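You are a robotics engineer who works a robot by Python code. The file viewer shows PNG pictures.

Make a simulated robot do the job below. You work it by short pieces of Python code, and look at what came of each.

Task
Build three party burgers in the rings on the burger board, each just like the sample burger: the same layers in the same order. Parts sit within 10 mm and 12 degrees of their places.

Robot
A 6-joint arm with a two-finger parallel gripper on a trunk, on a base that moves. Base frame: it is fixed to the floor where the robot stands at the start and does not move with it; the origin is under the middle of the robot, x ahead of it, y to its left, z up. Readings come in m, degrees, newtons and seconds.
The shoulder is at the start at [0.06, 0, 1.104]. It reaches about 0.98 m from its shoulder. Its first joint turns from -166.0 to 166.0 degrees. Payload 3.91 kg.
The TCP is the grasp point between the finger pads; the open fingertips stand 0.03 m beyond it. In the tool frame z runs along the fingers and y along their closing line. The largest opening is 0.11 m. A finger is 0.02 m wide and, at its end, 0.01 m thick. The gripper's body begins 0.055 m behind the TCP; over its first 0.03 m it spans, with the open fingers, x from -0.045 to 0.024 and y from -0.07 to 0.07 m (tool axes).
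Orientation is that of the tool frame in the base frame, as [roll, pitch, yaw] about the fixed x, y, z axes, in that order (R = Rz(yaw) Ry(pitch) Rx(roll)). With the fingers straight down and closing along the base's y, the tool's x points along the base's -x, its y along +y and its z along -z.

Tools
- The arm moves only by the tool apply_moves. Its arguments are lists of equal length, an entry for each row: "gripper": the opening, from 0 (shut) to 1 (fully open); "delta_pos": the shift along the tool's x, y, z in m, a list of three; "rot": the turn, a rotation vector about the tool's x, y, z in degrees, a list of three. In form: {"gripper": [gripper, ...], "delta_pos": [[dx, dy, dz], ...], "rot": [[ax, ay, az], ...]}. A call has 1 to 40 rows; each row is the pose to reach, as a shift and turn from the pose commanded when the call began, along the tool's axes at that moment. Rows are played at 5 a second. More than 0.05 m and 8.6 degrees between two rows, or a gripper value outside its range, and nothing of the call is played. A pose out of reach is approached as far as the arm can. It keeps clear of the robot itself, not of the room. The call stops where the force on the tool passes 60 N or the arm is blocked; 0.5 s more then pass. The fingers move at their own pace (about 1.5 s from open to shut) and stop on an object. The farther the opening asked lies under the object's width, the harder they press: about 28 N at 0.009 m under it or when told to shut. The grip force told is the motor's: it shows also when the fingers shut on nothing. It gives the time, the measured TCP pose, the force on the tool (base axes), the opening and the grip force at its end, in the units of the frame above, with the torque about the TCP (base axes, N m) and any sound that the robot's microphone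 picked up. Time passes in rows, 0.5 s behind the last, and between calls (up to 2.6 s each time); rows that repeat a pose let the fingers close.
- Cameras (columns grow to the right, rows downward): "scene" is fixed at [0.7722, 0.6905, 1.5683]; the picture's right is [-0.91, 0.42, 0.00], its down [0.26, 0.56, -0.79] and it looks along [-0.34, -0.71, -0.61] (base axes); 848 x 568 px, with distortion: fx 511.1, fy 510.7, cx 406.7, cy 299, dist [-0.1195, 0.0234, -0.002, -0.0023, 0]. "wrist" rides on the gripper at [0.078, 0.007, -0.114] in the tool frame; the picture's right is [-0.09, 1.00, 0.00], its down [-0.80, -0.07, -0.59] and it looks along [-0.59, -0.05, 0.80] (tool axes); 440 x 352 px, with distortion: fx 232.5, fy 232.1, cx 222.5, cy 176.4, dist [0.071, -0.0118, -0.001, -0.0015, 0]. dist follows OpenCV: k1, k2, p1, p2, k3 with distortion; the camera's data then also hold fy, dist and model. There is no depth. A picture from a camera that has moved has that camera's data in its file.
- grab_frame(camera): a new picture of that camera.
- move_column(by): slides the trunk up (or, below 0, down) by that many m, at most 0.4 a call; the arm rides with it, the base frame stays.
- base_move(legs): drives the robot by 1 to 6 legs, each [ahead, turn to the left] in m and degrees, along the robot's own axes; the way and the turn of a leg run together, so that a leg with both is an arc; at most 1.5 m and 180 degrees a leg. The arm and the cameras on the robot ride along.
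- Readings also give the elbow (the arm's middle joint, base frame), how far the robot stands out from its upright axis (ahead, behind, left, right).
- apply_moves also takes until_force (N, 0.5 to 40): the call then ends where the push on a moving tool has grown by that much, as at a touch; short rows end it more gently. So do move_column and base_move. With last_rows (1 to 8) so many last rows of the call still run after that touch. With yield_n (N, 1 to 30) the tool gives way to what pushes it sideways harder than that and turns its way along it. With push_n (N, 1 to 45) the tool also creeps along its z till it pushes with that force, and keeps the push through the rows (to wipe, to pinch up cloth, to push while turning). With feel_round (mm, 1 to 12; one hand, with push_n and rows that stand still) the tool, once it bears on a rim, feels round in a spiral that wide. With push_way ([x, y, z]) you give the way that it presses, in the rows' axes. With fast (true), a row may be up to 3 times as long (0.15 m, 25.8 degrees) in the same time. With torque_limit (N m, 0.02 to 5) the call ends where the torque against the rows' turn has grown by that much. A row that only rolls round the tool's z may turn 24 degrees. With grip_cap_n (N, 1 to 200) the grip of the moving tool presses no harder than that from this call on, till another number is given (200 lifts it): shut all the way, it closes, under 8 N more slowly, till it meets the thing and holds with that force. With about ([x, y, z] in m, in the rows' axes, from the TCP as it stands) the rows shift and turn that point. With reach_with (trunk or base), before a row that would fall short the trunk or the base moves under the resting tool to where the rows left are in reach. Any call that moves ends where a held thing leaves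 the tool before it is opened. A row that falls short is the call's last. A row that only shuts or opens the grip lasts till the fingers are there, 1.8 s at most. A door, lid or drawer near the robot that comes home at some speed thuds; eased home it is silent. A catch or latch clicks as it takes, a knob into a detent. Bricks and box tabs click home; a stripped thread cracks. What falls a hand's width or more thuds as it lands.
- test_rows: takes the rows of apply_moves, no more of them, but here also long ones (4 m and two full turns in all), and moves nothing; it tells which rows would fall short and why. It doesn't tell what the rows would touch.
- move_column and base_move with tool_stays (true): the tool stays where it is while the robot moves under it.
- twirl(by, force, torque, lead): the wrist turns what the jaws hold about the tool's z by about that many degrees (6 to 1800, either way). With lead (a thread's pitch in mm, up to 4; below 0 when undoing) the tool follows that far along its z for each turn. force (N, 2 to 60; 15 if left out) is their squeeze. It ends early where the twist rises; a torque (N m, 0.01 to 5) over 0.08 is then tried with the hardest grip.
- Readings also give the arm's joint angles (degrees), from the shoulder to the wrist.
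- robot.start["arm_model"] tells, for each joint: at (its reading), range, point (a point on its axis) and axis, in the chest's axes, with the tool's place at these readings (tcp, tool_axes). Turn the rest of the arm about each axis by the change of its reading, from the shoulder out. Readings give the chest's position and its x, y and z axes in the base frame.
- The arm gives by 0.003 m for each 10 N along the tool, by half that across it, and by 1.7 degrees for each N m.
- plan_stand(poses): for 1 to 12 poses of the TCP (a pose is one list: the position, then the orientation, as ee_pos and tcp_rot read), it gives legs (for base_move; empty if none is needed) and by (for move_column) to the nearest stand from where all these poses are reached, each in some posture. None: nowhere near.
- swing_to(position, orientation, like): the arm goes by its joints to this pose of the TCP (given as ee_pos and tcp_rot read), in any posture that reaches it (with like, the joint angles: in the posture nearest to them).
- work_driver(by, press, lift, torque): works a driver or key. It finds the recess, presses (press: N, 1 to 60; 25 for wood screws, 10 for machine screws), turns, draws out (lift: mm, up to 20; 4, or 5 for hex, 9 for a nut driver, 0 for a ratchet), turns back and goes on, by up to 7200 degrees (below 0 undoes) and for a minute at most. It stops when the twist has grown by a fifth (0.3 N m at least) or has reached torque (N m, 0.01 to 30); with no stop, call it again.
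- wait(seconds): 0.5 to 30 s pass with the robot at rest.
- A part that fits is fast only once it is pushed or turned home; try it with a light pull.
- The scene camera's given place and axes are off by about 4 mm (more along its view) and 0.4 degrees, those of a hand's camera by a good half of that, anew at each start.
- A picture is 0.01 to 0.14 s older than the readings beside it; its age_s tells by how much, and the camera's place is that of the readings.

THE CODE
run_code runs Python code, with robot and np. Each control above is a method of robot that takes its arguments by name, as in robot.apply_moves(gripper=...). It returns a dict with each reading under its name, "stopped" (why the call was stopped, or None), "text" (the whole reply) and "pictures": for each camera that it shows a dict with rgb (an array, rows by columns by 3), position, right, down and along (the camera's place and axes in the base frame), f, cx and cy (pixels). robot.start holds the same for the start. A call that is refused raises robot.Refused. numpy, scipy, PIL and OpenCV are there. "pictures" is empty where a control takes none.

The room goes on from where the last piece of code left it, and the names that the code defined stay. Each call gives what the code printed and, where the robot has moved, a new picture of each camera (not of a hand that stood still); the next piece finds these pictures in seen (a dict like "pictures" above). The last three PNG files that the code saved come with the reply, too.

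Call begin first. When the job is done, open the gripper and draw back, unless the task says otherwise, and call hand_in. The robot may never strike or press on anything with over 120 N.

Request:
begin()

```text
The code runs in /workdir/runs/start0.
clock: 0.0
ee_pos: [-0.0119, -0.4321, 1.223]
tcp_rot: [179.9, 0.0, -180.0]
force: [-0.7, 0.0, 0.9]
wrist_torque: [0.01, 0.02, -0.01]
gripper_width: 0.1102
grip_force: 0.1
joint angles: [99.4, 5.2, 0.0, 101.7, 0.0, 73.1, -99.4]
elbow: [0.0481, -0.0743, 1.5008]
trunk travel left (down, up): [-0.529, 0.081]
robot x, y, heading: [0.0, 0.0007, -0.0]
stands out: [0.26, 0.26, 0.263, 0.503]
chest position: [0.0003, -0.0003, 1.104]
chest axes: [[1.0, 0.0001, 0.0001], [-0.0001, 1.0, 0.0], [-0.0001, 0.0, 1.0]]
at 0 s; pictures: scene, wrist
```

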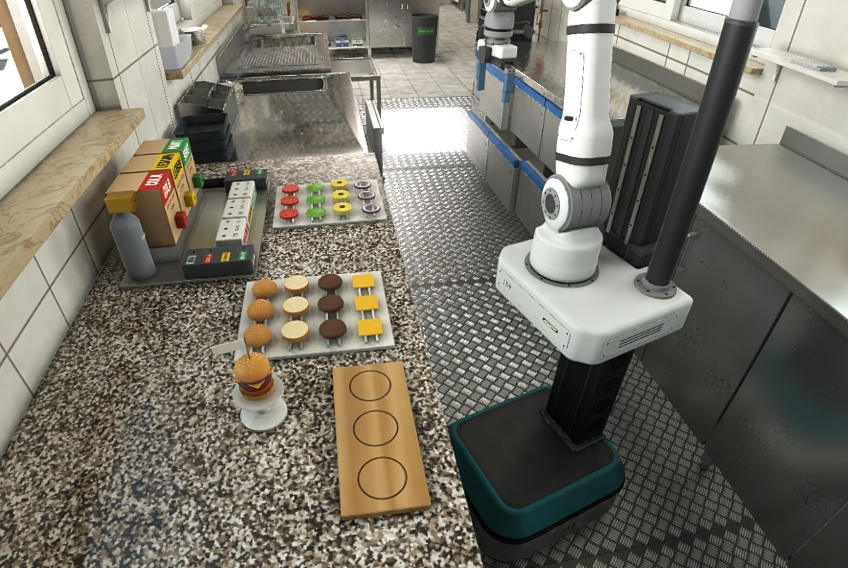

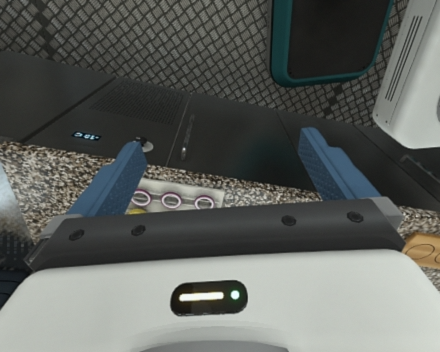

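```python
import cv2, json
from PIL import Image
s=robot.start
print({k:v for k,v in s.items() if k not in('pictures','text')})
for k,p in s['pictures'].items(): print(k,{a:b for a,b in p.items() if a!='rgb'})
def crop(p,x0,y0,x1,y1,sc,name):
    im=p['rgb'] if isinstance(p,dict) else p
    c=cv2.resize(im[y0:y1,x0:x1],None,fx=sc,fy=sc,interpolation=cv2.INTER_CUBIC)
    Image.fromarray(c).save(name)
p=s['pictures']['scene']
crop(p,200,320,310,440,8,'a.png')
crop(p,220,160,420,370,5,'b.png')
```

```text
{'stopped': None, 'clock': 0.0, 'ee_pos': [-0.0119, -0.4321, 1.223], 'tcp_rot': [179.9, 0.0, -180.0], 'force': [-0.7, 0.0, 0.9], 'wrist_torque': [0.01, 0.02, -0.01], 'gripper_width': 0.1102, 'grip_force': 0.1, 'joint angles': [99.4, 5.2, 0.0, 101.7, 0.0, 73.1, -99.4], 'elbow': [0.0481, -0.0743, 1.5008], 'trunk travel left (down, up)': [-0.529, 0.081], 'robot x, y, heading': [0.0, 0.0007, -0.0], 'stands out': [0.26, 0.26, 0.263, 0.503], 'chest position': [0.0003, -0.0003, 1.104], 'chest axes': [[1.0, 0.0001, 0.0001], [-0.0001, 1.0, 0.0], [-0.0001, 0.0, 1.0]], 'arm_model': {'at': [99.44, 5.21, 0.0, 101.69, -0.01, 73.1, -99.44], 'range': [[-164.0, 164.0], [-84.0, 118.0], [0.0, 0.0], [2.0, 147.0], [-164.0, 164.0], [-115.0, 115.0], [-172.0, 172.0]], 'point': [[0.0601, 0.0, -0.1599], [0.0601, 0.0, 0.0001], [0.0583, -0.0107, 0.1197], [0.048, -0.073, 0.3951], [0.0276, -0.1956, 0.3968], [-0.0119, -0.433, 0.3236], [-0.0119, -0.433, 0.2536]], 'axis': [[-0.0001, 0.0, -1.0], [0.9865, -0.1639, -0.0001], [0.0, 0.0, 0.0], [0.9865, -0.1639, -0.0001], [-0.1569, -0.9438, -0.2908], [0.9865, -0.1639, -0.0002], [-0.0002, 0.0001, -1.0]], 'slides': [False, False, False, False, False, False, False], 'tcp': [-0.0119, -0.433, 0.1186], 'tool_axes': [[-1.0, -0.0001, 0.0002], [-0.0001, 1.0, 0.0001], [-0.0002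, 0.0001, -1.0]]}}
scene {'position': array([0.7722, 0.6905, 1.5683]), 'right': array([-0.9054,  0.4246,  0.    ]), 'down': array([ 0.2609,  0.5564, -0.7889]), 'along': array([-0.335 , -0.7142, -0.6146]), 'f': 511.1, 'cx': 406.7, 'cy': 299.0, 'fy': 510.7, 'dist': array([-0.1195,  0.0234, -0.002 , -0.0023,  0.    ]), 'model': 'radial', 'age_s': 0.066}
wrist {'position': array([-0.0891, -0.426 ,  1.3361]), 'right': array([ 8.90e-02,  9.96e-01, -4.00e-04]), 'down': array([ 0.8012, -0.0713,  0.594 ]), 'along': array([ 0.5917, -0.0533, -0.8044]), 'f': 232.5, 'cx': 222.5, 'cy': 176.4, 'fy': 232.1, 'dist': array([ 0.071 , -0.0118, -0.001 , -0.0015,  0.    ]), 'model': 'radial', 'age_s': 0.044}
at 0 s; pictures: a.png, b.png
```

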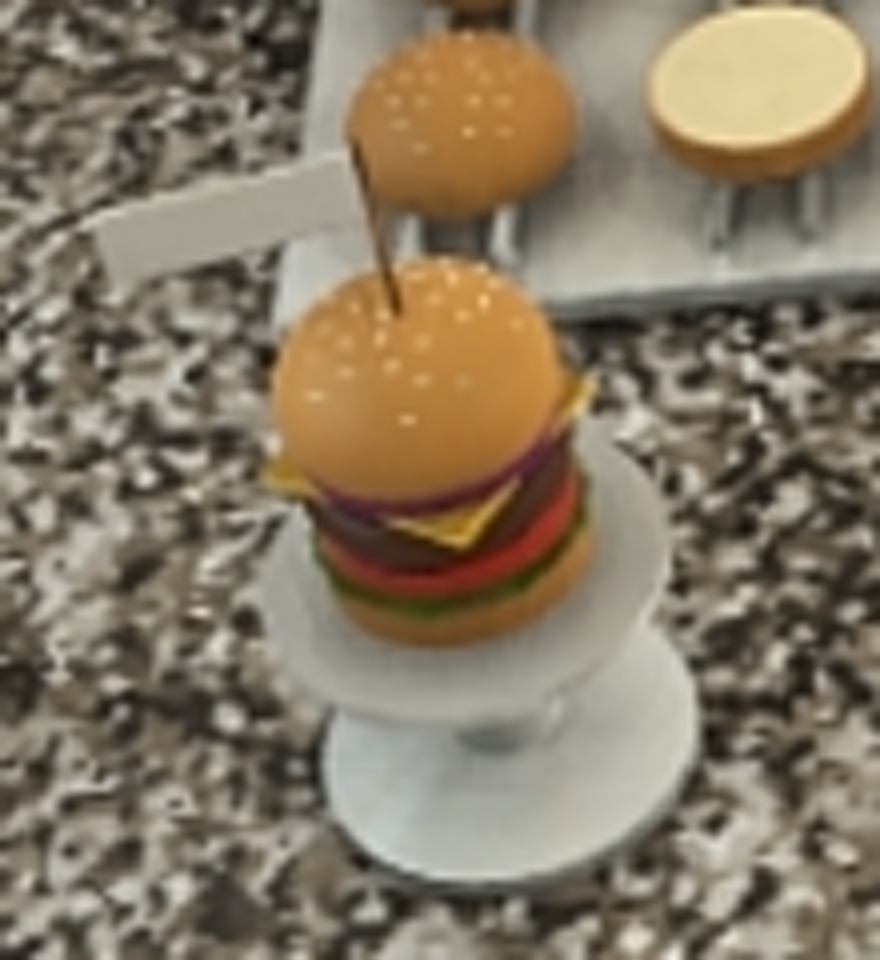

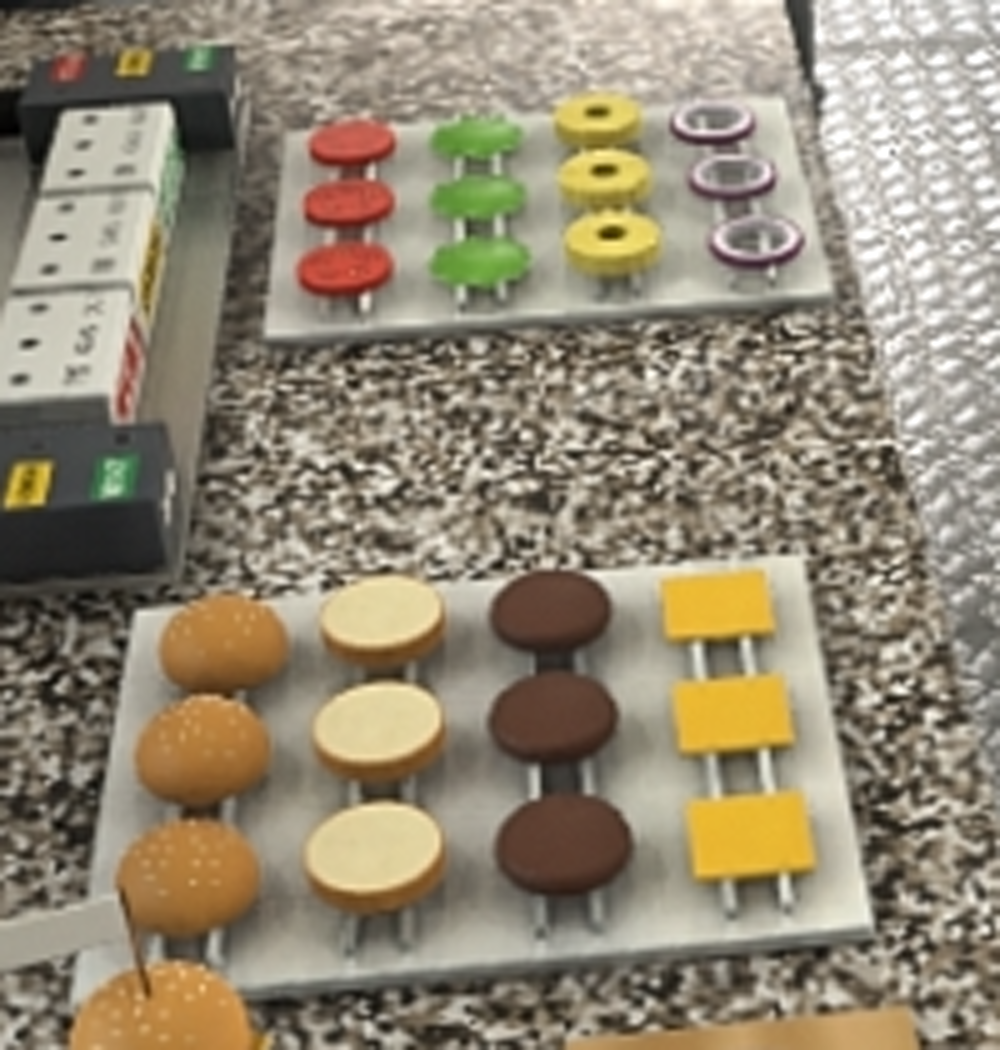

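```python
from scipy.spatial.transform import Rotation as Rot
def K(p): return np.array([[p['f'],0,p['cx']],[0,p['fy'],p['cy']],[0,0,1.]])
def Rc(p): return np.array([p['right'],p['down'],p['along']],float)
def ray(p,u,v):
    x=cv2.undistortPointsIter(np.array([[[u,v]]],float),K(p),np.array(p['dist'],float),None,None,(3,50,1e-9))[0,0]
    d=Rc(p).T@np.array([x[0],x[1],1.]); return np.array(p['position'],float),d/np.linalg.norm(d)
def onz(p,u,v,z):
    o,d=ray(p,u,v); return o+d*(z-o[2])/d[2]
def proj(p,P):
    P=np.atleast_2d(np.array(P,float)); X=(P-p['position'])@Rc(p).T
    return cv2.projectPoints(X,np.zeros(3),np.zeros(3),K(p),np.array(p['dist'],float))[0][:,0]
def tri(obs):
    A=np.zeros((3,3));b=np.zeros(3);rs=[ray(*o) for o in obs]
    for o,d in rs:
        M=np.eye(3)-np.outer(d,d);A+=M;b+=M@o
    P=np.linalg.solve(A,b)
    return P,[float(np.linalg.norm(np.cross(P-o,d))) for o,d in rs]
np.set_printoptions(precision=4,suppress=True)
S0=s['pictures']['scene'];W0=s['pictures']['wrist']
for a,b in [((362.5,184),(142,198)),((366.5,195),(172,200)),((371.3,208),(205,203))]:
    print(tri([(S0,*a),(W0,*b)]))
crop(W0,100,160,260,240,6,'a.png')
```

```text
(array([ 0.2852, -0.6626,  0.8951]), [0.0004978270331247773, 0.0004978270331245968])
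(array([ 0.3004, -0.5906,  0.8935]), [0.0007103165754303477, 0.0007103165754305743])
(array([ 0.3182, -0.5084,  0.894 ]), [0.0008817044556426968, 0.000881704455642695])
at 0 s; pictures: a.png
```

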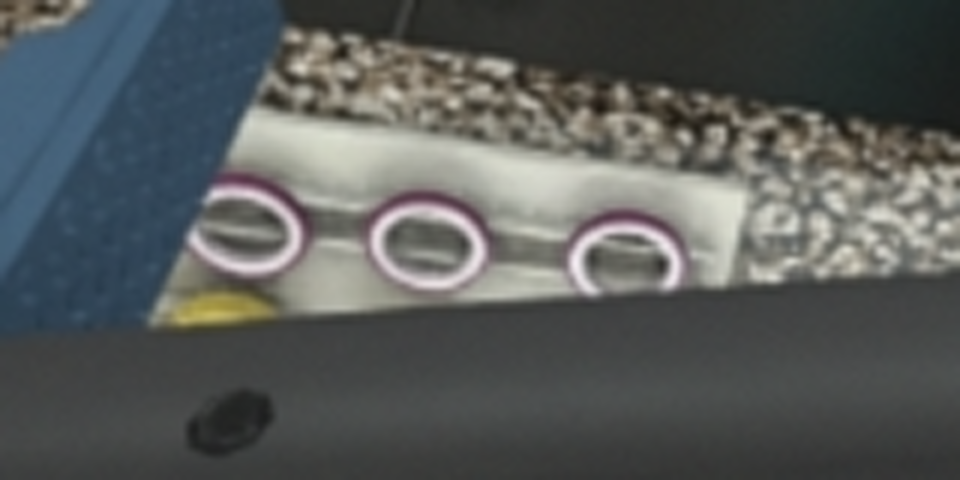

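```python
def topview(p,z,x0,x1,y0,y1,res,name=None,grid=0.1):
    # image: up = +x, left = +y
    xs=np.arange(x1,x0,-res);ys=np.arange(y1,y0,-res)
    X,Y=np.meshgrid(xs,ys,indexing='ij')
    P=np.stack([X.ravel(),Y.ravel(),np.full(X.size,z)],1)
    C=(P-p['position'])@Rc(p).T
    x=C[:,0]/C[:,2];y=C[:,1]/C[:,2];k1,k2,p1,p2,k3=p['dist'];r2=x*x+y*y
    g=1+k1*r2+k2*r2*r2
    u=(x*g+2*p1*x*y+p2*(r2+2*x*x))*p['f']+p['cx'];v=(y*g+p1*(r2+2*y*y)+2*p2*x*y)*p['fy']+p['cy']
    u[(C[:,2]<=0)|(r2>2.5)]=-10
    im=cv2.remap(p['rgb'],u.reshape(X.shape).astype('f4'),v.reshape(X.shape).astype('f4'),cv2.INTER_CUBIC)
    if name:
        o=im.copy()
        if grid:
            for gx in np.arange(np.ceil(x0/grid)*grid,x1,grid):
                r=int(round((x1-gx)/res));cv2.line(o,(0,r),(o.shape[1],r),(0,255,255),1);cv2.putText(o,'%.2f'%gx,(2,r-2),0,0.45,(255,0,255),1)
            for gy in np.arange(np.ceil(y0/grid)*grid,y1,grid):
                c=int(round((y1-gy)/res));cv2.line(o,(c,0),(c,o.shape[0]),(0,255,255),1);cv2.putText(o,'%.2f'%gy,(c+2,12),0,0.45,(255,0,255),1)
        Image.fromarray(o).save(name)
    return im
topview(S0,0.89,0.1,1.0,-0.9,0.5,0.001,'a.png')
for n,uv,z in [('ring1',(370.5,385),.885),('ring2',(375.5,428),.885),('ring3',(382,478),.885),('stand',(264,412),.875),('top',(253,368),1.0)]:
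    print(n,onz(S0,*uv,z))
```

```text
ring1 [0.5653 0.0966 0.885 ]
ring2 [0.5939 0.1893 0.885 ]
ring3 [0.6214 0.2813 0.885 ]
stand [0.7547 0.0696 0.875 ]
top [0.7534 0.0872 1.    ]
at 0 s; pictures: a.png
```

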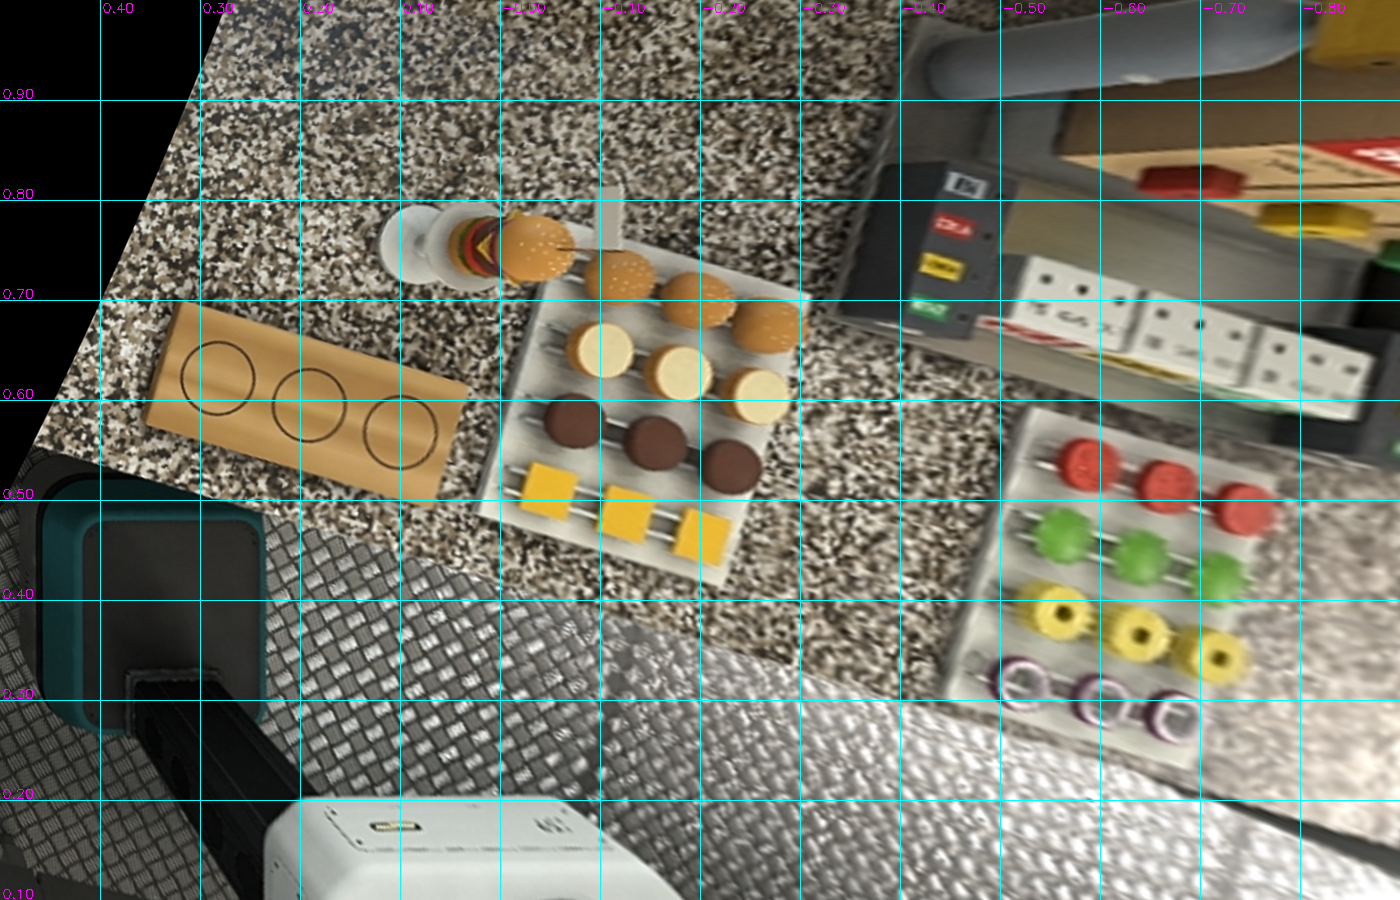

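```python
ST={'r':s,'g':1.0}
def rpy2R(a): return Rot.from_euler('xyz',a,degrees=True).as_matrix()
def R2rpy(R): return Rot.from_matrix(R).as_euler('xyz',degrees=True)
def Rdown(yaw,pitch=0):
    # yaw 0: fingers down, closing along y, camera behind looking +x ; pitch tilts fingers forward
    return Rot.from_euler('z',yaw,degrees=True).as_matrix()@Rot.from_euler('y',-pitch,degrees=True).as_matrix()@np.diag([-1.,1,-1])
def pose():
    r=ST['r']; return np.array(r['ee_pos'],float),rpy2R(r['tcp_rot'])
def show(r):
    print('t',r['clock'],'pos',r['ee_pos'],'rot',r['tcp_rot'],'F',r['force'],'w',r['gripper_width'],'gf',r['grip_force'],'stop',r['stopped'])
TH=-16.5
n_=np.array([np.cos(np.radians(TH)),np.sin(np.radians(TH)),0]);t_=np.array([-n_[1],n_[0],0])
pts={'ring3':(0.621,0.281),'ring1':(.565,.097),'tom3':(0.49,-0.735),'top1':(.72,-.10),'top3':(.675,-.25),'on3':(.285,-.663)}
for k,v in pts.items(): print(k,np.dot(v,n_[:2]),np.dot(v,t_[:2]))
print(robot.plan_stand(poses=[[*v,z,*R2rpy(Rdown(TH+90))] for v in pts.values() for z in (0.92,1.04)]))
for uv in [(697,205),(780,270),(847,322)]:
    P=onz(S0,*uv,0.87);print('back counter',P,P@n_)
for uv in [(480,560),(440,400),(400,250),(380,170)]:
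    P=onz(S0,*uv,0.87);print('edge',P,P@n_)
```

```text
ring3 0.5156187434913456 0.44580187455909825
ring1 0.5141836617642486 0.253474184039931
tom3 0.6785729484427977 -0.5655649862231997
top1 0.7187517435754912 0.10860907470000497
top3 0.718207157212011 -0.047994576041900466
on3 0.4615657979761357 -0.5547531109769941
{'stopped': None, 'text': 'legs: [[0.0, -63.4], [0.1677, 0.0], [0.0, 48.4]]\nby: 0.0', 'legs': [[0.0, -63.4], [0.1677, 0.0], [0.0, 48.4]], 'by': 0.0, 'pictures': {}}
back counter [-0.6217 -0.1659  0.87  ] -0.5489875708638555
back counter [-0.5343  0.1814  0.87  ] -0.5638363350035491
back counter [-0.4899  0.3915  0.87  ] -0.5808949978462179
edge [0.548  0.4507 0.87  ] 0.39745376215453904
edge [0.4623 0.1697 0.87  ] 0.39502848499236454
edge [ 0.321  -0.3114  0.87  ] 0.3962281993334577
edge [ 0.1755 -0.7899  0.87  ] 0.3926317116009343
at 0 s; pictures: scene, wrist
```

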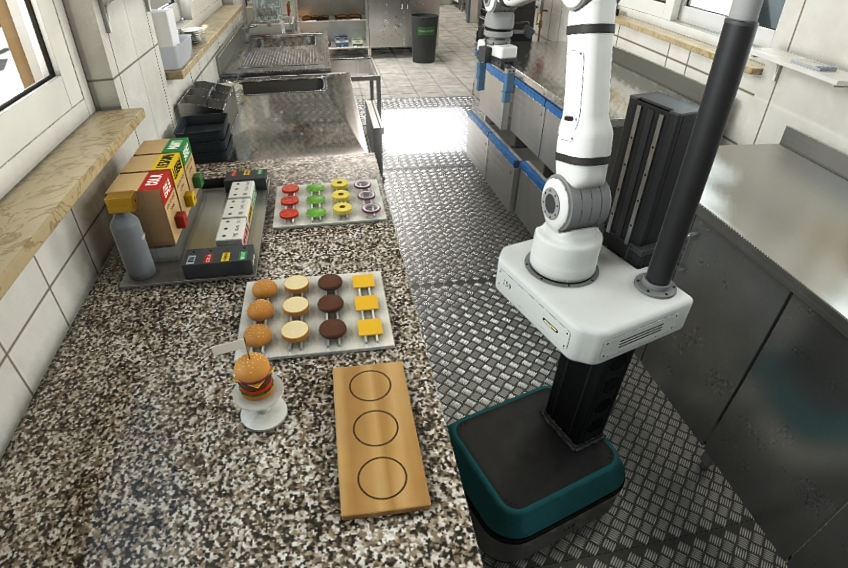

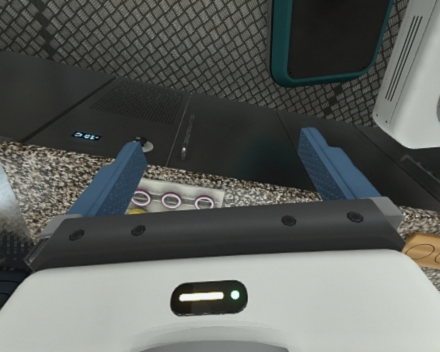

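```python
def rows_to(p0,R0,wps,step=0.04,astep=7.5):
    dp=[];rv=[];pa,Ra=p0,R0
    for p1,R1 in wps:
        p1=np.array(p1,float)
        w=Rot.from_matrix(Ra.T@R1).as_rotvec()
        N=max(1,int(np.ceil(np.linalg.norm(p1-pa)/step-1e-6)),int(np.ceil(np.degrees(np.linalg.norm(w))/astep-1e-6)))
        for i in range(1,N+1):
            f=i/N;p=pa+(p1-pa)*f;R=Ra@Rot.from_rotvec(w*f).as_matrix()
            dp.append((R0.T@(p-p0)).tolist());rv.append(np.degrees(Rot.from_matrix(R0.T@R).as_rotvec()).tolist())
        pa,Ra=p1,R1
    return dp,rv
def path(wps,g=None,step=0.04,astep=7.5,hold=0,quiet=False,**kw):
    if g is not None: ST['g']=g
    p0,R0=pose()
    dp,rv=rows_to(p0,R0,wps,step,astep)
    dp+= [dp[-1]]*hold; rv+=[rv[-1]]*hold
    assert len(dp)<=40,len(dp)
    r=robot.apply_moves(gripper=[ST['g']]*len(dp),delta_pos=dp,rot=rv,**kw);ST['r']=r
    if not quiet or r['stopped']: show(r)
    return r
def goto(p,R=None,**kw):
    if R is None:R=pose()[1]
    return path([(p,R)],**kw)
def test(wps):
    p0,R0=pose();dp,rv=rows_to(p0,R0,wps,0.1,20)
    return robot.test_rows(gripper=[ST['g']]*len(dp),delta_pos=dp,rot=rv)['text']
def grab(c='wrist'):
    r=robot.grab_frame(camera=c);return r['pictures'][c]
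wps=[([0.25,-0.38,1.22],Rdown(TH)),([0.45,-0.1,1.2],Rdown(TH)),([0.55,0.15,1.12],Rdown(TH))]
print(test(wps))
r=path(wps,hold=2);print(r['text'])
```

```text
every row is in reach
t 5.4 pos [0.5484, 0.149, 1.1154] rot [-180.0, 0.0, 163.8] F [-0.4, 0.9, -0.6] w 0.1102 gf 0.0 stop None
clock: 5.4
ee_pos: [0.5484, 0.149, 1.1154]
tcp_rot: [-180.0, 0.0, 163.8]
force: [-0.4, 0.9, -0.6]
mean force: [0.03, 0.7, 0.18]
wrist_torque: [0.0, 0.01, 0.03]
gripper_width: 0.1102
grip_force: 0.0
joint angles: [-17.0, 19.5, 0.0, 99.7, -0.2, 60.9, 33.3]
elbow: [0.2202, 0.0481, 1.4712]
joints allow a turn about the tool's z of: [140.0, -200.0]
trunk travel left (down, up): [-0.529, 0.081]
robot x, y, heading: [0.0, 0.0007, -0.0]
stands out: [0.6, 0.26, 0.263, 0.263]
chest position: [0.0003, -0.0004, 1.104]
chest axes: [[1.0, 0.0001, 0.0001], [-0.0001, 1.0, 0.0001], [-0.0001, -0.0001, 1.0]]
at 5 s; pictures: scene, wrist
```

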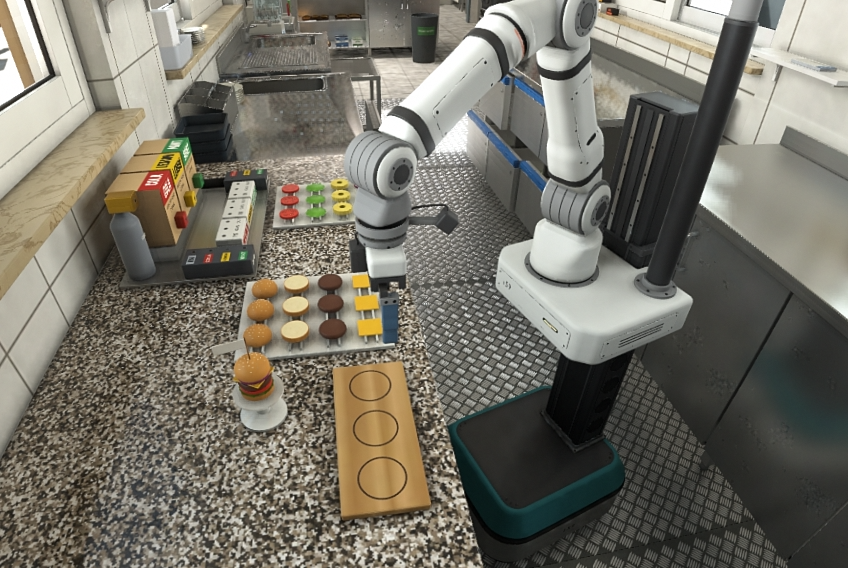

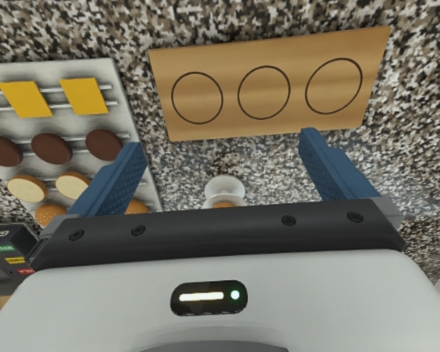

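```python
W1=seen['wrist'];S1=seen['scene']
for a,b in [((370.5,385),(197,97.5)),((375.5,428),(264,92)),((382,478),(333.5,86)),((264,412),(224.5,187))]:
    print(tri([(S0,*a),(W1,*b)]))
SAM=np.array([0.754,0.075,0.97])
R=Rdown(TH,45)
p=SAM-0.11*n_+np.array([0,0,0.06])
print(p,test([(p+[0,0,0.05],R),(p,R)]))
r=path([(p+[-0.03,0.01,0.06],R),(p,R)],hold=2)
```

```text
(array([0.5658, 0.0998, 0.8881]), [0.0006262509780750059, 0.0006262509780749623])
(array([0.5939, 0.1921, 0.8878]), [0.001021949972841527, 0.001021949972841519])
(array([0.6216, 0.2836, 0.8882]), [0.0006186017598782902, 0.0006186017598784209])
(array([0.7528, 0.0695, 0.8703]), [0.0035091639151392595, 0.0035091639151392834])
[0.6485 0.1062 1.03  ] every row is in reach
t 7.8 pos [0.6471, 0.1059, 1.0322] rot [179.9, 45.0, 163.2] F [-0.1, -0.3, 0.1] w 0.1102 gf 0.0 stop None
at 8 s; pictures: scene, wrist
```

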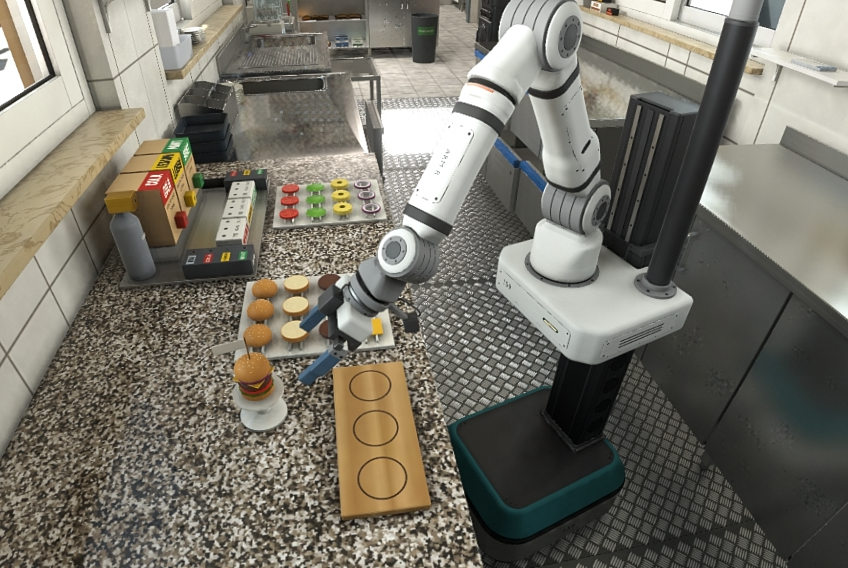

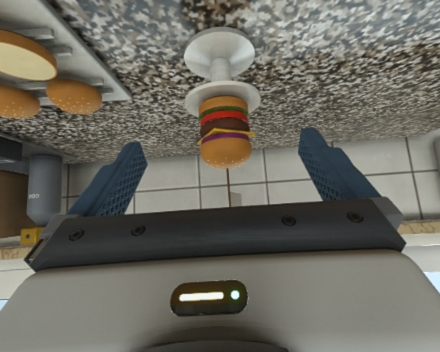

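```python
W2=seen['wrist']
p=SAM-0.08*n_+np.array([0,0,0.0])
r=goto(p,R,step=0.02,hold=3)
W3=grab()
crop(W3['rgb'][::-1,::-1],150,100,280,260,7,'a.png')
```

```text
t 9.2 pos [0.6788, 0.0961, 0.9718] rot [180.0, 44.9, 163.5] F [-0.3, 0.0, -0.1] w 0.1102 gf 0.0 stop None
at 9 s; pictures: scene, wrist, a.png
```

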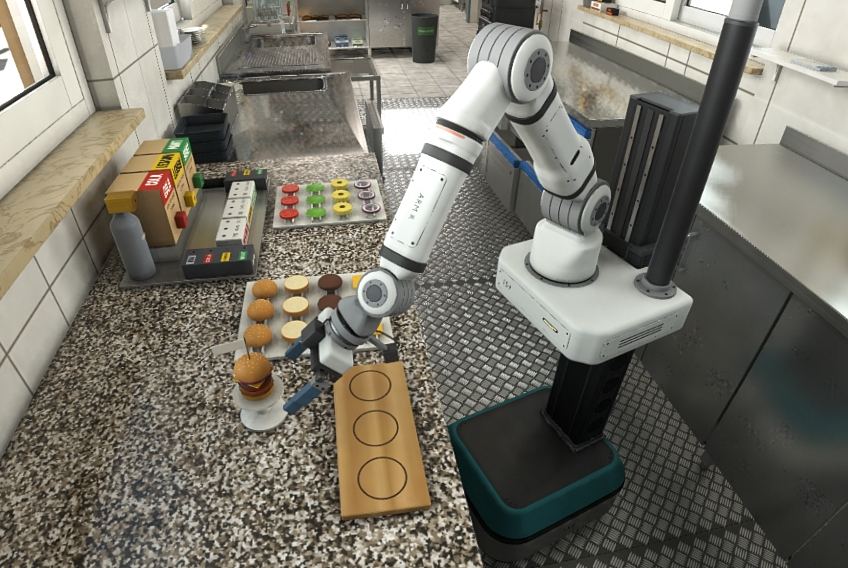

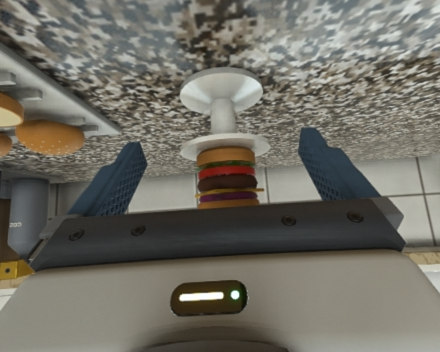

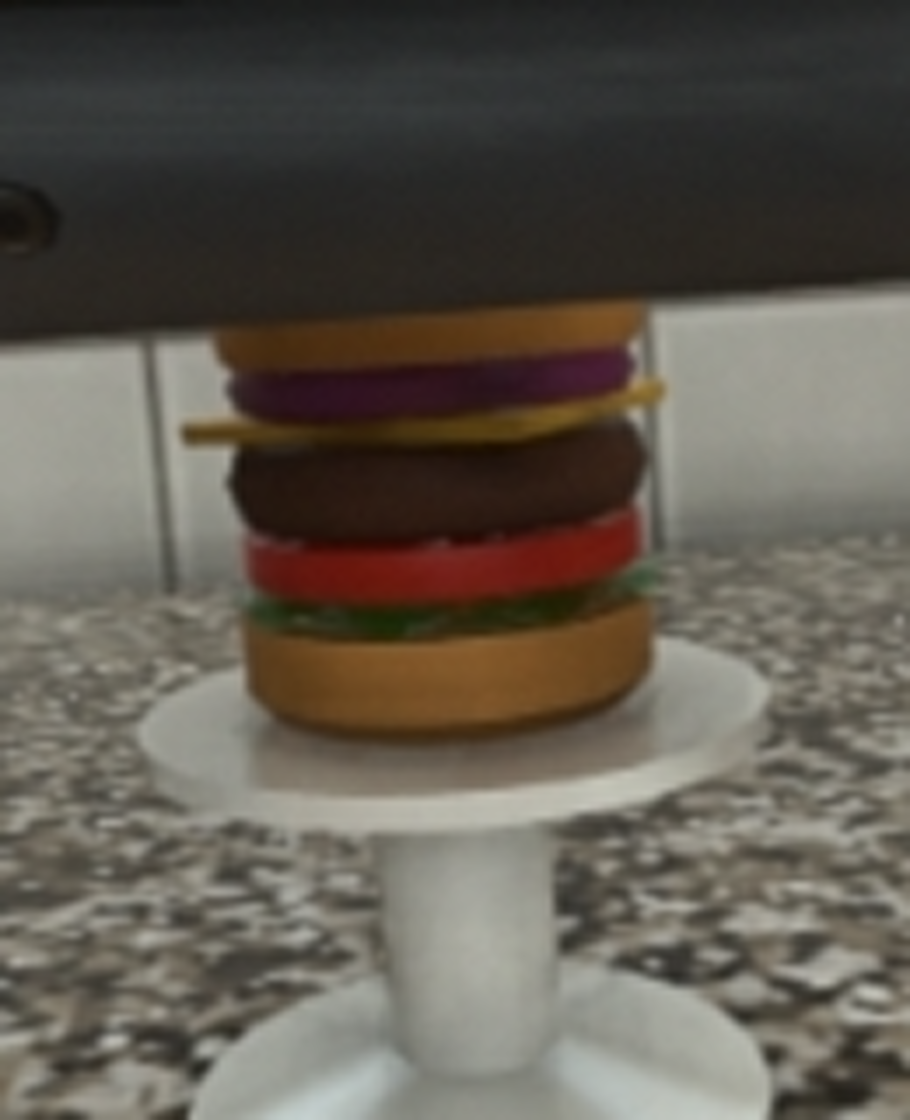

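```python
r=path([(SAM-0.14*n_+[0,0,0.08],R),([0.45,0.03,1.17],Rdown(0))],hold=1)
r=robot.base_move(legs=[[-0.05,0],[0,-106.5],[0.096,0],[0,90]]);ST['r']=r;print(r['text'])
```

```text
t 11.7 pos [0.4513, 0.0336, 1.1707] rot [-179.9, 0.1, -179.7] F [0.4, -1.0, 0.3] w 0.1102 gf 0.1 stop None
clock: 22.4
ee_pos: [0.3634, -0.1997, 1.1712]
tcp_rot: [-179.8, 0.1, 162.0]
force: [-0.9, -0.3, 0.6]
wrist_torque: [0.0, 0.02, 0.01]
gripper_width: 0.1102
grip_force: 0.2
joint angles: [-5.1, 0.8, 0.0, 115.2, -0.2, 64.0, 5.1]
elbow: [0.0254, -0.1201, 1.5063]
trunk travel left (down, up): [-0.529, 0.081]
robot x, y, heading: [-0.0748, -0.0914, -17.8]
stands out: [0.496, 0.26, 0.263, 0.263]
chest position: [-0.0764, -0.0925, 1.1043]
chest axes: [[0.9502, -0.3117, -0.0002], [0.3117, 0.9502, 0.0001], [0.0002, -0.0002, 1.0]]
at 22 s; pictures: scene, wrist
```

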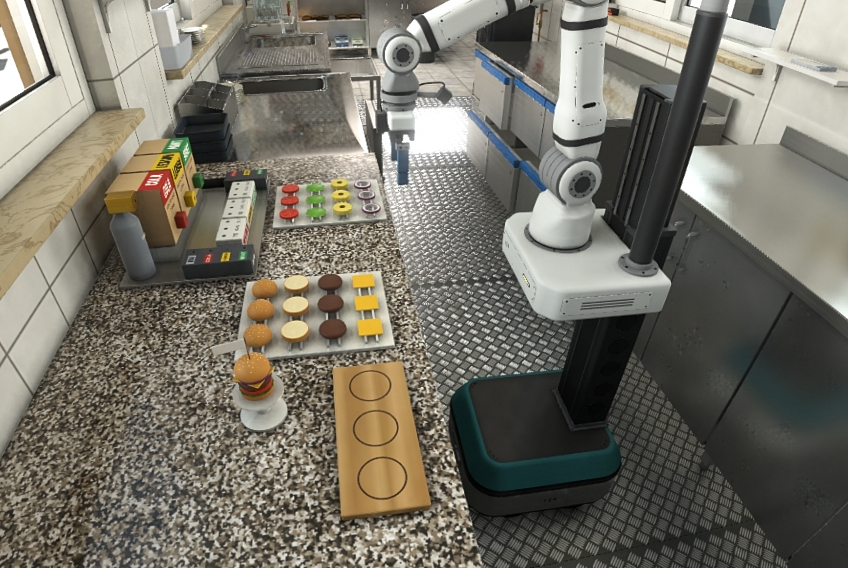

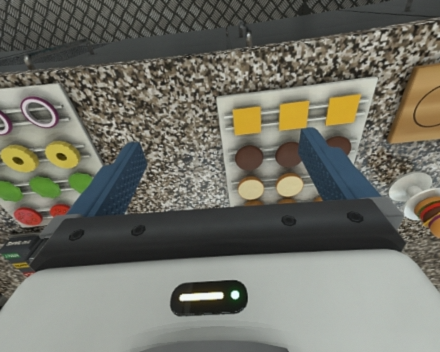

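```python
r=robot.base_move(legs=[[0.11,0]]);ST['r']=r;print(r['text'])
for yaw in (0,90,-90):
    print(yaw,robot.plan_stand(poses=[[*v,z,*R2rpy(Rdown(TH+yaw))] for v in pts.values() for z in (0.92,1.06)])['text'])
```

```text
clock: 24.2
ee_pos: [0.4657, -0.237, 1.1703]
tcp_rot: [-179.8, 0.1, 161.7]
force: [0.1, -0.4, -0.4]
wrist_torque: [-0.03, 0.0, -0.01]
gripper_width: 0.1102
grip_force: 0.0
joint angles: [-5.1, 0.8, 0.0, 115.2, -0.2, 64.0, 5.1]
elbow: [0.1287, -0.1552, 1.5052]
trunk travel left (down, up): [-0.529, 0.081]
robot x, y, heading: [0.0296, -0.126, -18.2]
stands out: [0.496, 0.26, 0.263, 0.263]
chest position: [0.0283, -0.127, 1.1039]
chest axes: [[0.9491, -0.3149, 0.0003], [0.3149, 0.9491, 0.0], [-0.0003, 0.0001, 1.0]]
0 legs: []
by: 0.0
90 legs: []
by: 0.0
-90 legs: []
by: 0.0
at 24 s; pictures: scene, wrist
```

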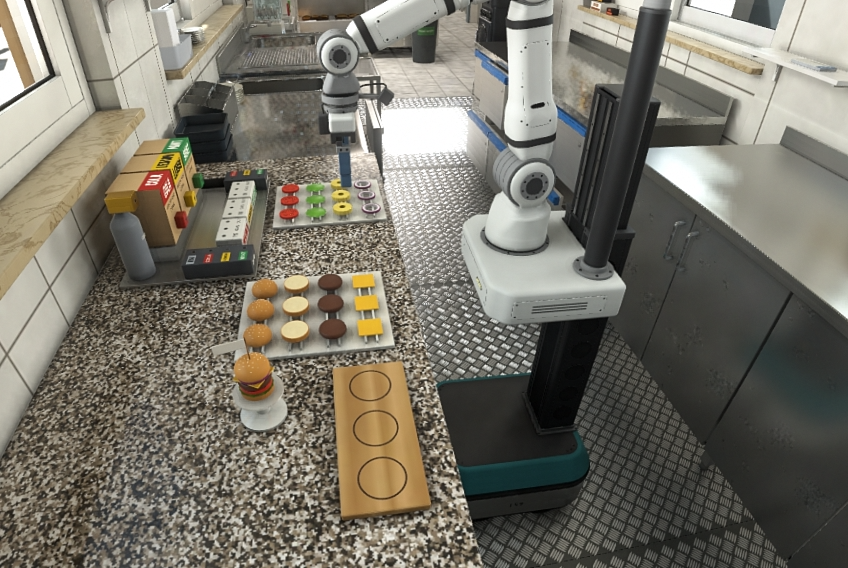

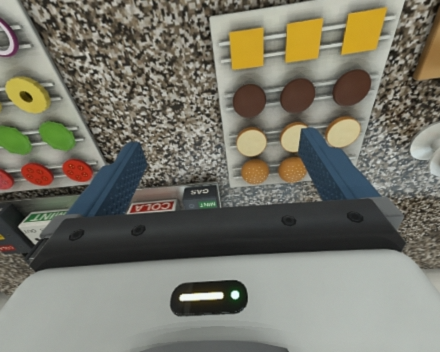

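```python
def NT(n,t,z): return n*n_+t*t_+np.array([0,0,z])
def toNT(P): P=np.array(P); return np.array([P@n_,P@t_,P[2]])
def snap():
    p=dict(grab()); p['tp'],p['tR']=pose(); return p
CAL=[]
for (n,t,z,yaw) in [(0.53,0.35,1.08,0),(0.52,0.35,1.0,0),(0.515,0.33,1.0,60),(0.515,0.31,1.02,90),(0.515,0.36,0.97,90),(0.515,0.38,1.02,-90),(0.515,0.33,0.97,-90)]:
    r=goto(NT(n,t,z),Rdown(TH+yaw),hold=3); print(toNT(r['ee_pos']),r['joint angles'])
    CAL.append(snap())
def sheet(ps,name,cols=3,sc=1):
    ims=[p['rgb'] if isinstance(p,dict) else p for p in ps]
    while len(ims)%cols: ims.append(np.zeros_like(ims[0]))
    o=np.vstack([np.hstack(ims[i:i+cols]) for i in range(0,len(ims),cols)])
    if sc!=1:o=cv2.resize(o,None,fx=sc,fy=sc,interpolation=cv2.INTER_CUBIC)
    Image.fromarray(o).save(name)
sheet(CAL,'a.png')
for p in CAL: print(p['tR'].T@(p['position']-p['tp']),p['tR'].T@p['along'],p['tR'].T@p['right'])
```

```text
t 27.4 pos [0.6087, 0.1843, 1.0792] rot [-180.0, 0.1, 163.6] F [-0.5, -1.1, 0.2] w 0.1102 gf 0.1 stop None
[0.5313 0.3496 1.0792] [-50.5, 36.3, 0.0, 78.2, -0.1, 65.4, 48.6]
t 28.6 pos [0.5983, 0.1892, 1.0008] rot [179.9, 0.1, 163.6] F [0.2, -0.7, -0.3] w 0.1102 gf 0.1 stop None
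[0.5199 0.3513 1.0008] [-51.5, 40.1, 0.0, 84.7, -0.1, 55.1, 49.6]
t 30.9 pos [0.5873, 0.1701, 0.9991] rot [179.6, -0.2, -136.5] F [-0.9, -0.2, 0.1] w 0.1102 gf 0.1 stop None
[0.5148 0.3299 0.9991] [-50.5, 37.9, 0.0, 88.9, 0.3, 53.4, -11.6]
t 32.6 pos [0.5809, 0.1516, 1.0214] rot [-179.9, 0.0, -106.6] F [0.2, -0.1, -0.8] w 0.1102 gf 0.1 stop None
[0.5139 0.3103 1.0214] [-49.3, 34.4, 0.0, 91.7, -0.1, 53.9, -42.3]
t 33.7 pos [0.5972, 0.2, 0.9686] rot [-179.9, 0.0, -106.7] F [-1.0, -0.6, 0.0] w 0.1102 gf 0.0 stop None
[0.5158 0.3614 0.9686] [-52.4, 43.0, 0.0, 84.7, -0.1, 52.2, -39.1]
t 39.2 pos [0.601, 0.2168, 1.0215] rot [-180.0, 0.2, 73.7] F [0.6, 0.2, -0.6] w 0.1102 gf 0.1 stop None
[0.5147 0.3786 1.0215] [-53.5, 41.2, 0.0, 79.1, -0.1, 59.7, 141.5]
t 40.3 pos [0.5882, 0.1701, 0.969] rot [-180.0, 0.0, 73.7] F [-0.1, -0.8, -0.3] w 0.1102 gf 0.0 stop None
[0.5157 0.3302 0.969 ] [-50.5, 40.2, 0.0, 90.2, -0.1, 49.6, 138.5]
[ 0.0771  0.0076 -0.1146] [-0.5911 -0.051   0.805 ] [-0.0861  0.9963 -0.0001]
[ 0.0777  0.0066 -0.1142] [-0.5918 -0.0521  0.8044] [-0.0864  0.9962  0.0009]
[ 0.0787  0.0066 -0.115 ] [-0.592  -0.0534  0.8041] [-0.0883  0.9961  0.0012]
[ 0.0771  0.0052 -0.1139] [-0.5903 -0.0538  0.8054] [-0.0897  0.9959  0.0008]
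[ 0.0798  0.0073 -0.115 ] [-0.5918 -0.052   0.8044] [-0.0897  0.996  -0.0016]
[ 0.0765  0.007  -0.1138] [-0.5891 -0.0518  0.8064] [-0.0886  0.9961 -0.0007]
[ 0.0766  0.0071 -0.1156] [-0.5921 -0.052   0.8041] [-0.0893  0.996  -0.0013]
at 40 s; pictures: scene, wrist, a.png
```

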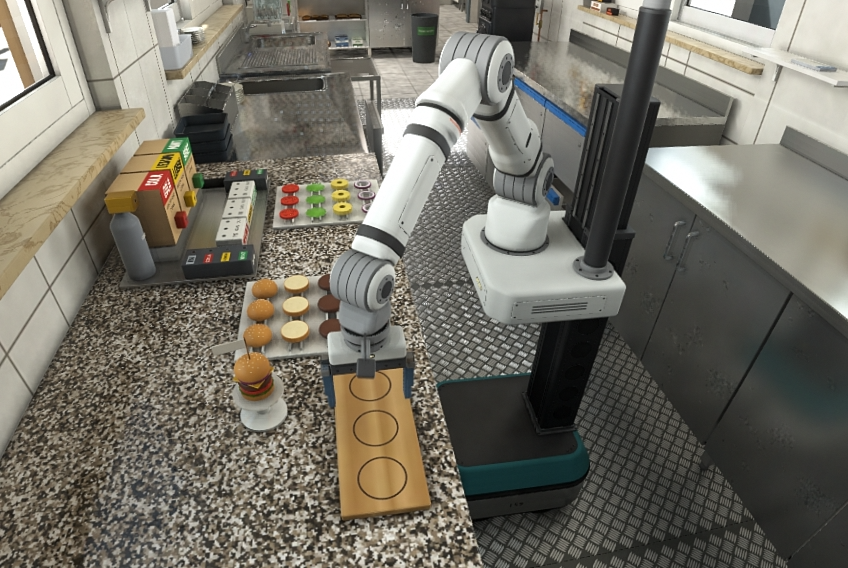

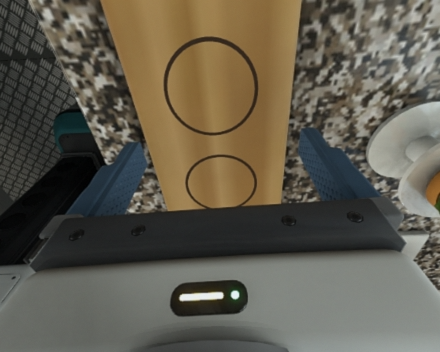

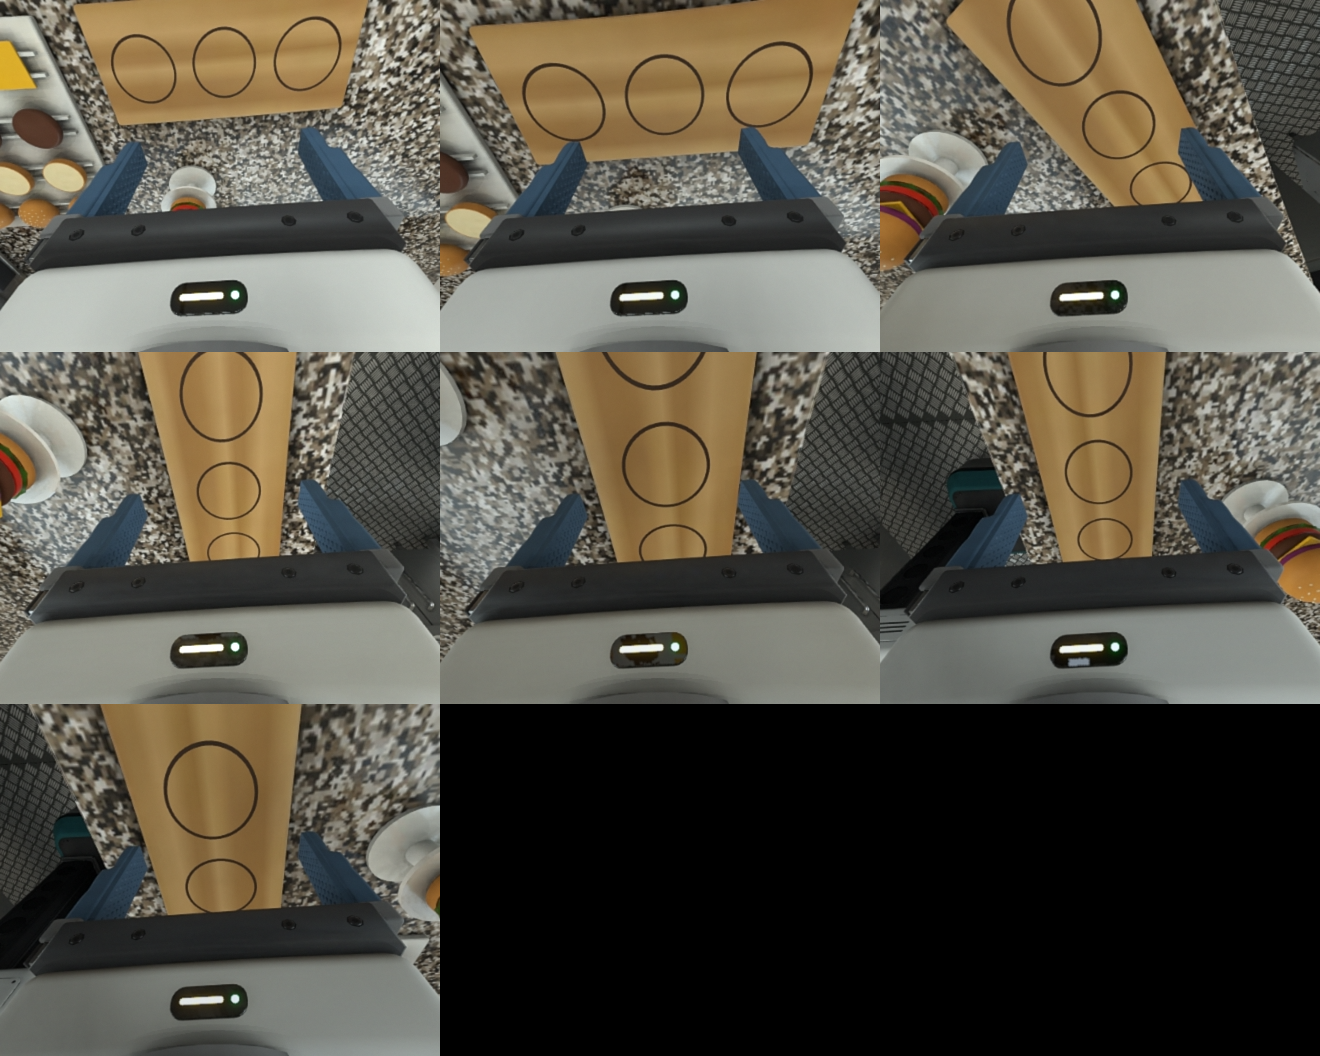

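```python
from scipy.optimize import least_squares
from scipy.ndimage import map_coordinates
RING=np.array([[0.5658,0.0998],[0.5939,0.1921],[0.6216,0.2836]])
def handmask():
    m=np.ones((352,440),np.uint8)
    cv2.fillPoly(m,[np.array([(0,352),(0,240),(60,210),(120,140),(142,136),(152,160),(130,208),(325,194),(294,160),(296,124),(320,123),(355,155),(385,194),(440,194),(440,352)])],0)
    return m
HM=handmask()
def ringpts(p,c,z=0.888,R0=0.0365,mask=HM):
    g=p['rgb'][...,0].astype(float);out=[]
    for a in np.radians(np.arange(0,360,6)):
        rr=np.linspace(R0-0.008,R0+0.008,65)
        uv=proj(p,np.stack([c[0]+rr*np.cos(a),c[1]+rr*np.sin(a),np.full(65,z)],1))
        H,W=g.shape
        if uv.min()<1 or uv[:,0].max()>W-2 or uv[:,1].max()>H-2: continue
        if mask is not None and not mask[uv[:,1].astype(int),uv[:,0].astype(int)].all(): continue
        v=map_coordinates(g,[uv[:,1],uv[:,0]],order=1)
        w=np.clip((np.median(v)+v.min())/2-v,0,None)
        if np.median(v)-v.min()<25: continue
        out.append((uv*w[:,None]).sum(0)/w.sum())
    return np.array(out)
def rays(p,uv):
    x=cv2.undistortPointsIter(np.array(uv,float).reshape(-1,1,2),K(p),np.array(p['dist'],float),None,None,(3,50,1e-9))[:,0]
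    return np.c_[x,np.ones(len(x))]
obs=[]
for p in CAL+[W1]:
    for k in range(3):
        q=ringpts(p,RING[k])
        if len(q)>10: obs.append((p,k,rays(p,q)))
def corr(p,x):
    q=dict(p);R=Rc(p).T
    q['position']=p['position']+R@x[:3];R2=R@Rot.from_rotvec(x[3:6]).as_matrix()
    q['right'],q['down'],q['along']=R2.T;return q
def res(x,per=False):
    o=[]
    for p,k,d in obs:
        q=corr(p,x[8:14]);D=d@Rc(q);P=q['position']+D*((x[6]-q['position'][2])/D[:,2])[:,None]
        o.append(np.linalg.norm(P[:,:2]-x[2*k:2*k+2],axis=1)-x[7])
    if per: return o
    return np.r_[np.concatenate(o)*1000,x[8:11]/0.002*2,x[11:14]/0.004*2]
x0=np.r_[RING.ravel(),0.888,0.0365,np.zeros(6)]
print('rms0',np.sqrt(np.mean(res(x0)**2)))
f=least_squares(res,x0,loss='soft_l1',f_scale=0.5,x_scale=0.001);print(f.x,np.sqrt(np.mean(f.fun**2)))
print([round(float(np.sqrt(np.mean(o**2))*1000),2) for o in res(f.x,True)])
```

```text
rms0 4.099670598551923
[ 0.5653  0.1041  0.5903  0.1953  0.6153  0.2866  0.9012  0.0358 -0.0012
 -0.0002 -0.0093 -0.0069  0.0182 -0.0186] 0.6642082968919668
[0.38, 0.45, 0.47, 0.28, 0.18, 0.07, 0.4, 0.34, 0.4, 0.56, 0.63, 0.73, 0.5, 0.78, 0.29, 0.34, 0.29, 0.81, 0.52, 0.28, 0.29, 0.43]
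at 40 s; pictures: none, as the robot has not moved
```

```python
obs_all=obs
obs=[o for o in obs_all if o[0] is not W1]
print('rms0',np.sqrt(np.mean(res(x0)**2)))
f=least_squares(res,x0,loss='soft_l1',f_scale=0.5,x_scale=0.001);print(f.x,np.sqrt(np.mean(f.fun**2)))
print([round(float(np.sqrt(np.mean(o**2))*1000),2) for o in res(f.x,True)])
def circfit(P):
    A=np.c_[2*P[:,:2],np.ones(len(P))];b=(P[:,:2]**2).sum(1);c=np.linalg.lstsq(A,b,rcond=None)[0];return c[:2],np.sqrt(c[2]+c[0]**2+c[1]**2)
for p,k,d in obs_all:
    D=d@Rc(p);P=p['position']+D*((0.888-p['position'][2])/D[:,2])[:,None]
    c,rr=circfit(P);print([i for i,q in enumerate(CAL+[W1]) if q is p],k,len(P),toNT([*c,0])[:2],round(rr,4))
```

```text
rms0 4.432595107879758
[ 0.5647  0.1047  0.5904  0.1953  0.616   0.2858  0.9014  0.0356  0.0011
 -0.0006 -0.0081 -0.0079  0.0072 -0.0142] 0.5667670105054909
[0.19, 0.21, 0.23, 0.36, 0.23, 0.18, 0.38, 0.31, 0.23, 0.63, 0.7, 0.85, 0.38, 0.67, 0.18, 0.23, 0.19, 0.65, 0.43]
[0] 0 60 [0.5145 0.2573] 0.0364
[0] 1 60 [0.5147 0.3536] 0.0364
[0] 2 60 [0.5149 0.4497] 0.0363
[1] 0 53 [0.5163 0.2561] 0.0367
[1] 1 60 [0.5165 0.3531] 0.0366
[1] 2 52 [0.5167 0.4498] 0.0365
[2] 0 38 [0.515  0.2626] 0.0367
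[2] 1 60 [0.5154 0.3594] 0.0366
[2] 2 29 [0.5159 0.456 ] 0.0366
[3] 0 40 [0.5136 0.2654] 0.0364
[3] 1 55 [0.5141 0.3618] 0.0364
[3] 2 26 [0.5146 0.4576] 0.036
[4] 1 60 [0.513  0.3609] 0.0367
[4] 2 31 [0.5136 0.4571] 0.0363
[5] 0 42 [0.5074 0.2529] 0.0364
[5] 1 60 [0.5079 0.3493] 0.0365
[5] 2 32 [0.5083 0.4456] 0.0364
[6] 0 44 [0.5077 0.2514] 0.0368
[6] 1 60 [0.5083 0.3489] 0.0369
[7] 0 60 [0.5164 0.2561] 0.0363
[7] 1 60 [0.5168 0.3521] 0.0362
[7] 2 60 [0.5172 0.4478] 0.0362
at 40 s; pictures: none, as the robot has not moved
```

```python
for i in range(3):
    r=robot.apply_moves(gripper=[1.0]*2,delta_pos=[[0,0,0]]*2,rot=[[0,0,0]]*2);ST['r']=r
    p=r['pictures']['wrist'];tp,tR=pose();print(r['ee_pos'],r['tcp_rot'],p['position'],tR.T@(p['position']-tp),r['joint angles'],r['chest position'])
r=goto(NT(0.511,0.355,0.94),Rdown(TH-90),g=0.5,hold=5)
FING=snap()
p0,_=pose()
r=goto(p0-[0,0,0.04],step=0.002,until_force=2.5)
print(r['text'])
r=robot.wait(seconds=1);ST['r']=r;print(r['ee_pos'],r['mean force'])
TOUCH=snap()
```

```text
Traceback (most recent call last):
  File "code13", line 4, in <module>
    p=r['pictures']['wrist'];tp,tR=pose();print(r['ee_pos'],r['tcp_rot'],p['position'],tR.T@(p['position']-tp),r['joint angles'],r['chest position'])
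      ~~~~~~~~~~~~~^^^^^^^^^
KeyError: 'wrist'
at 41 s; pictures: scene, wrist
```

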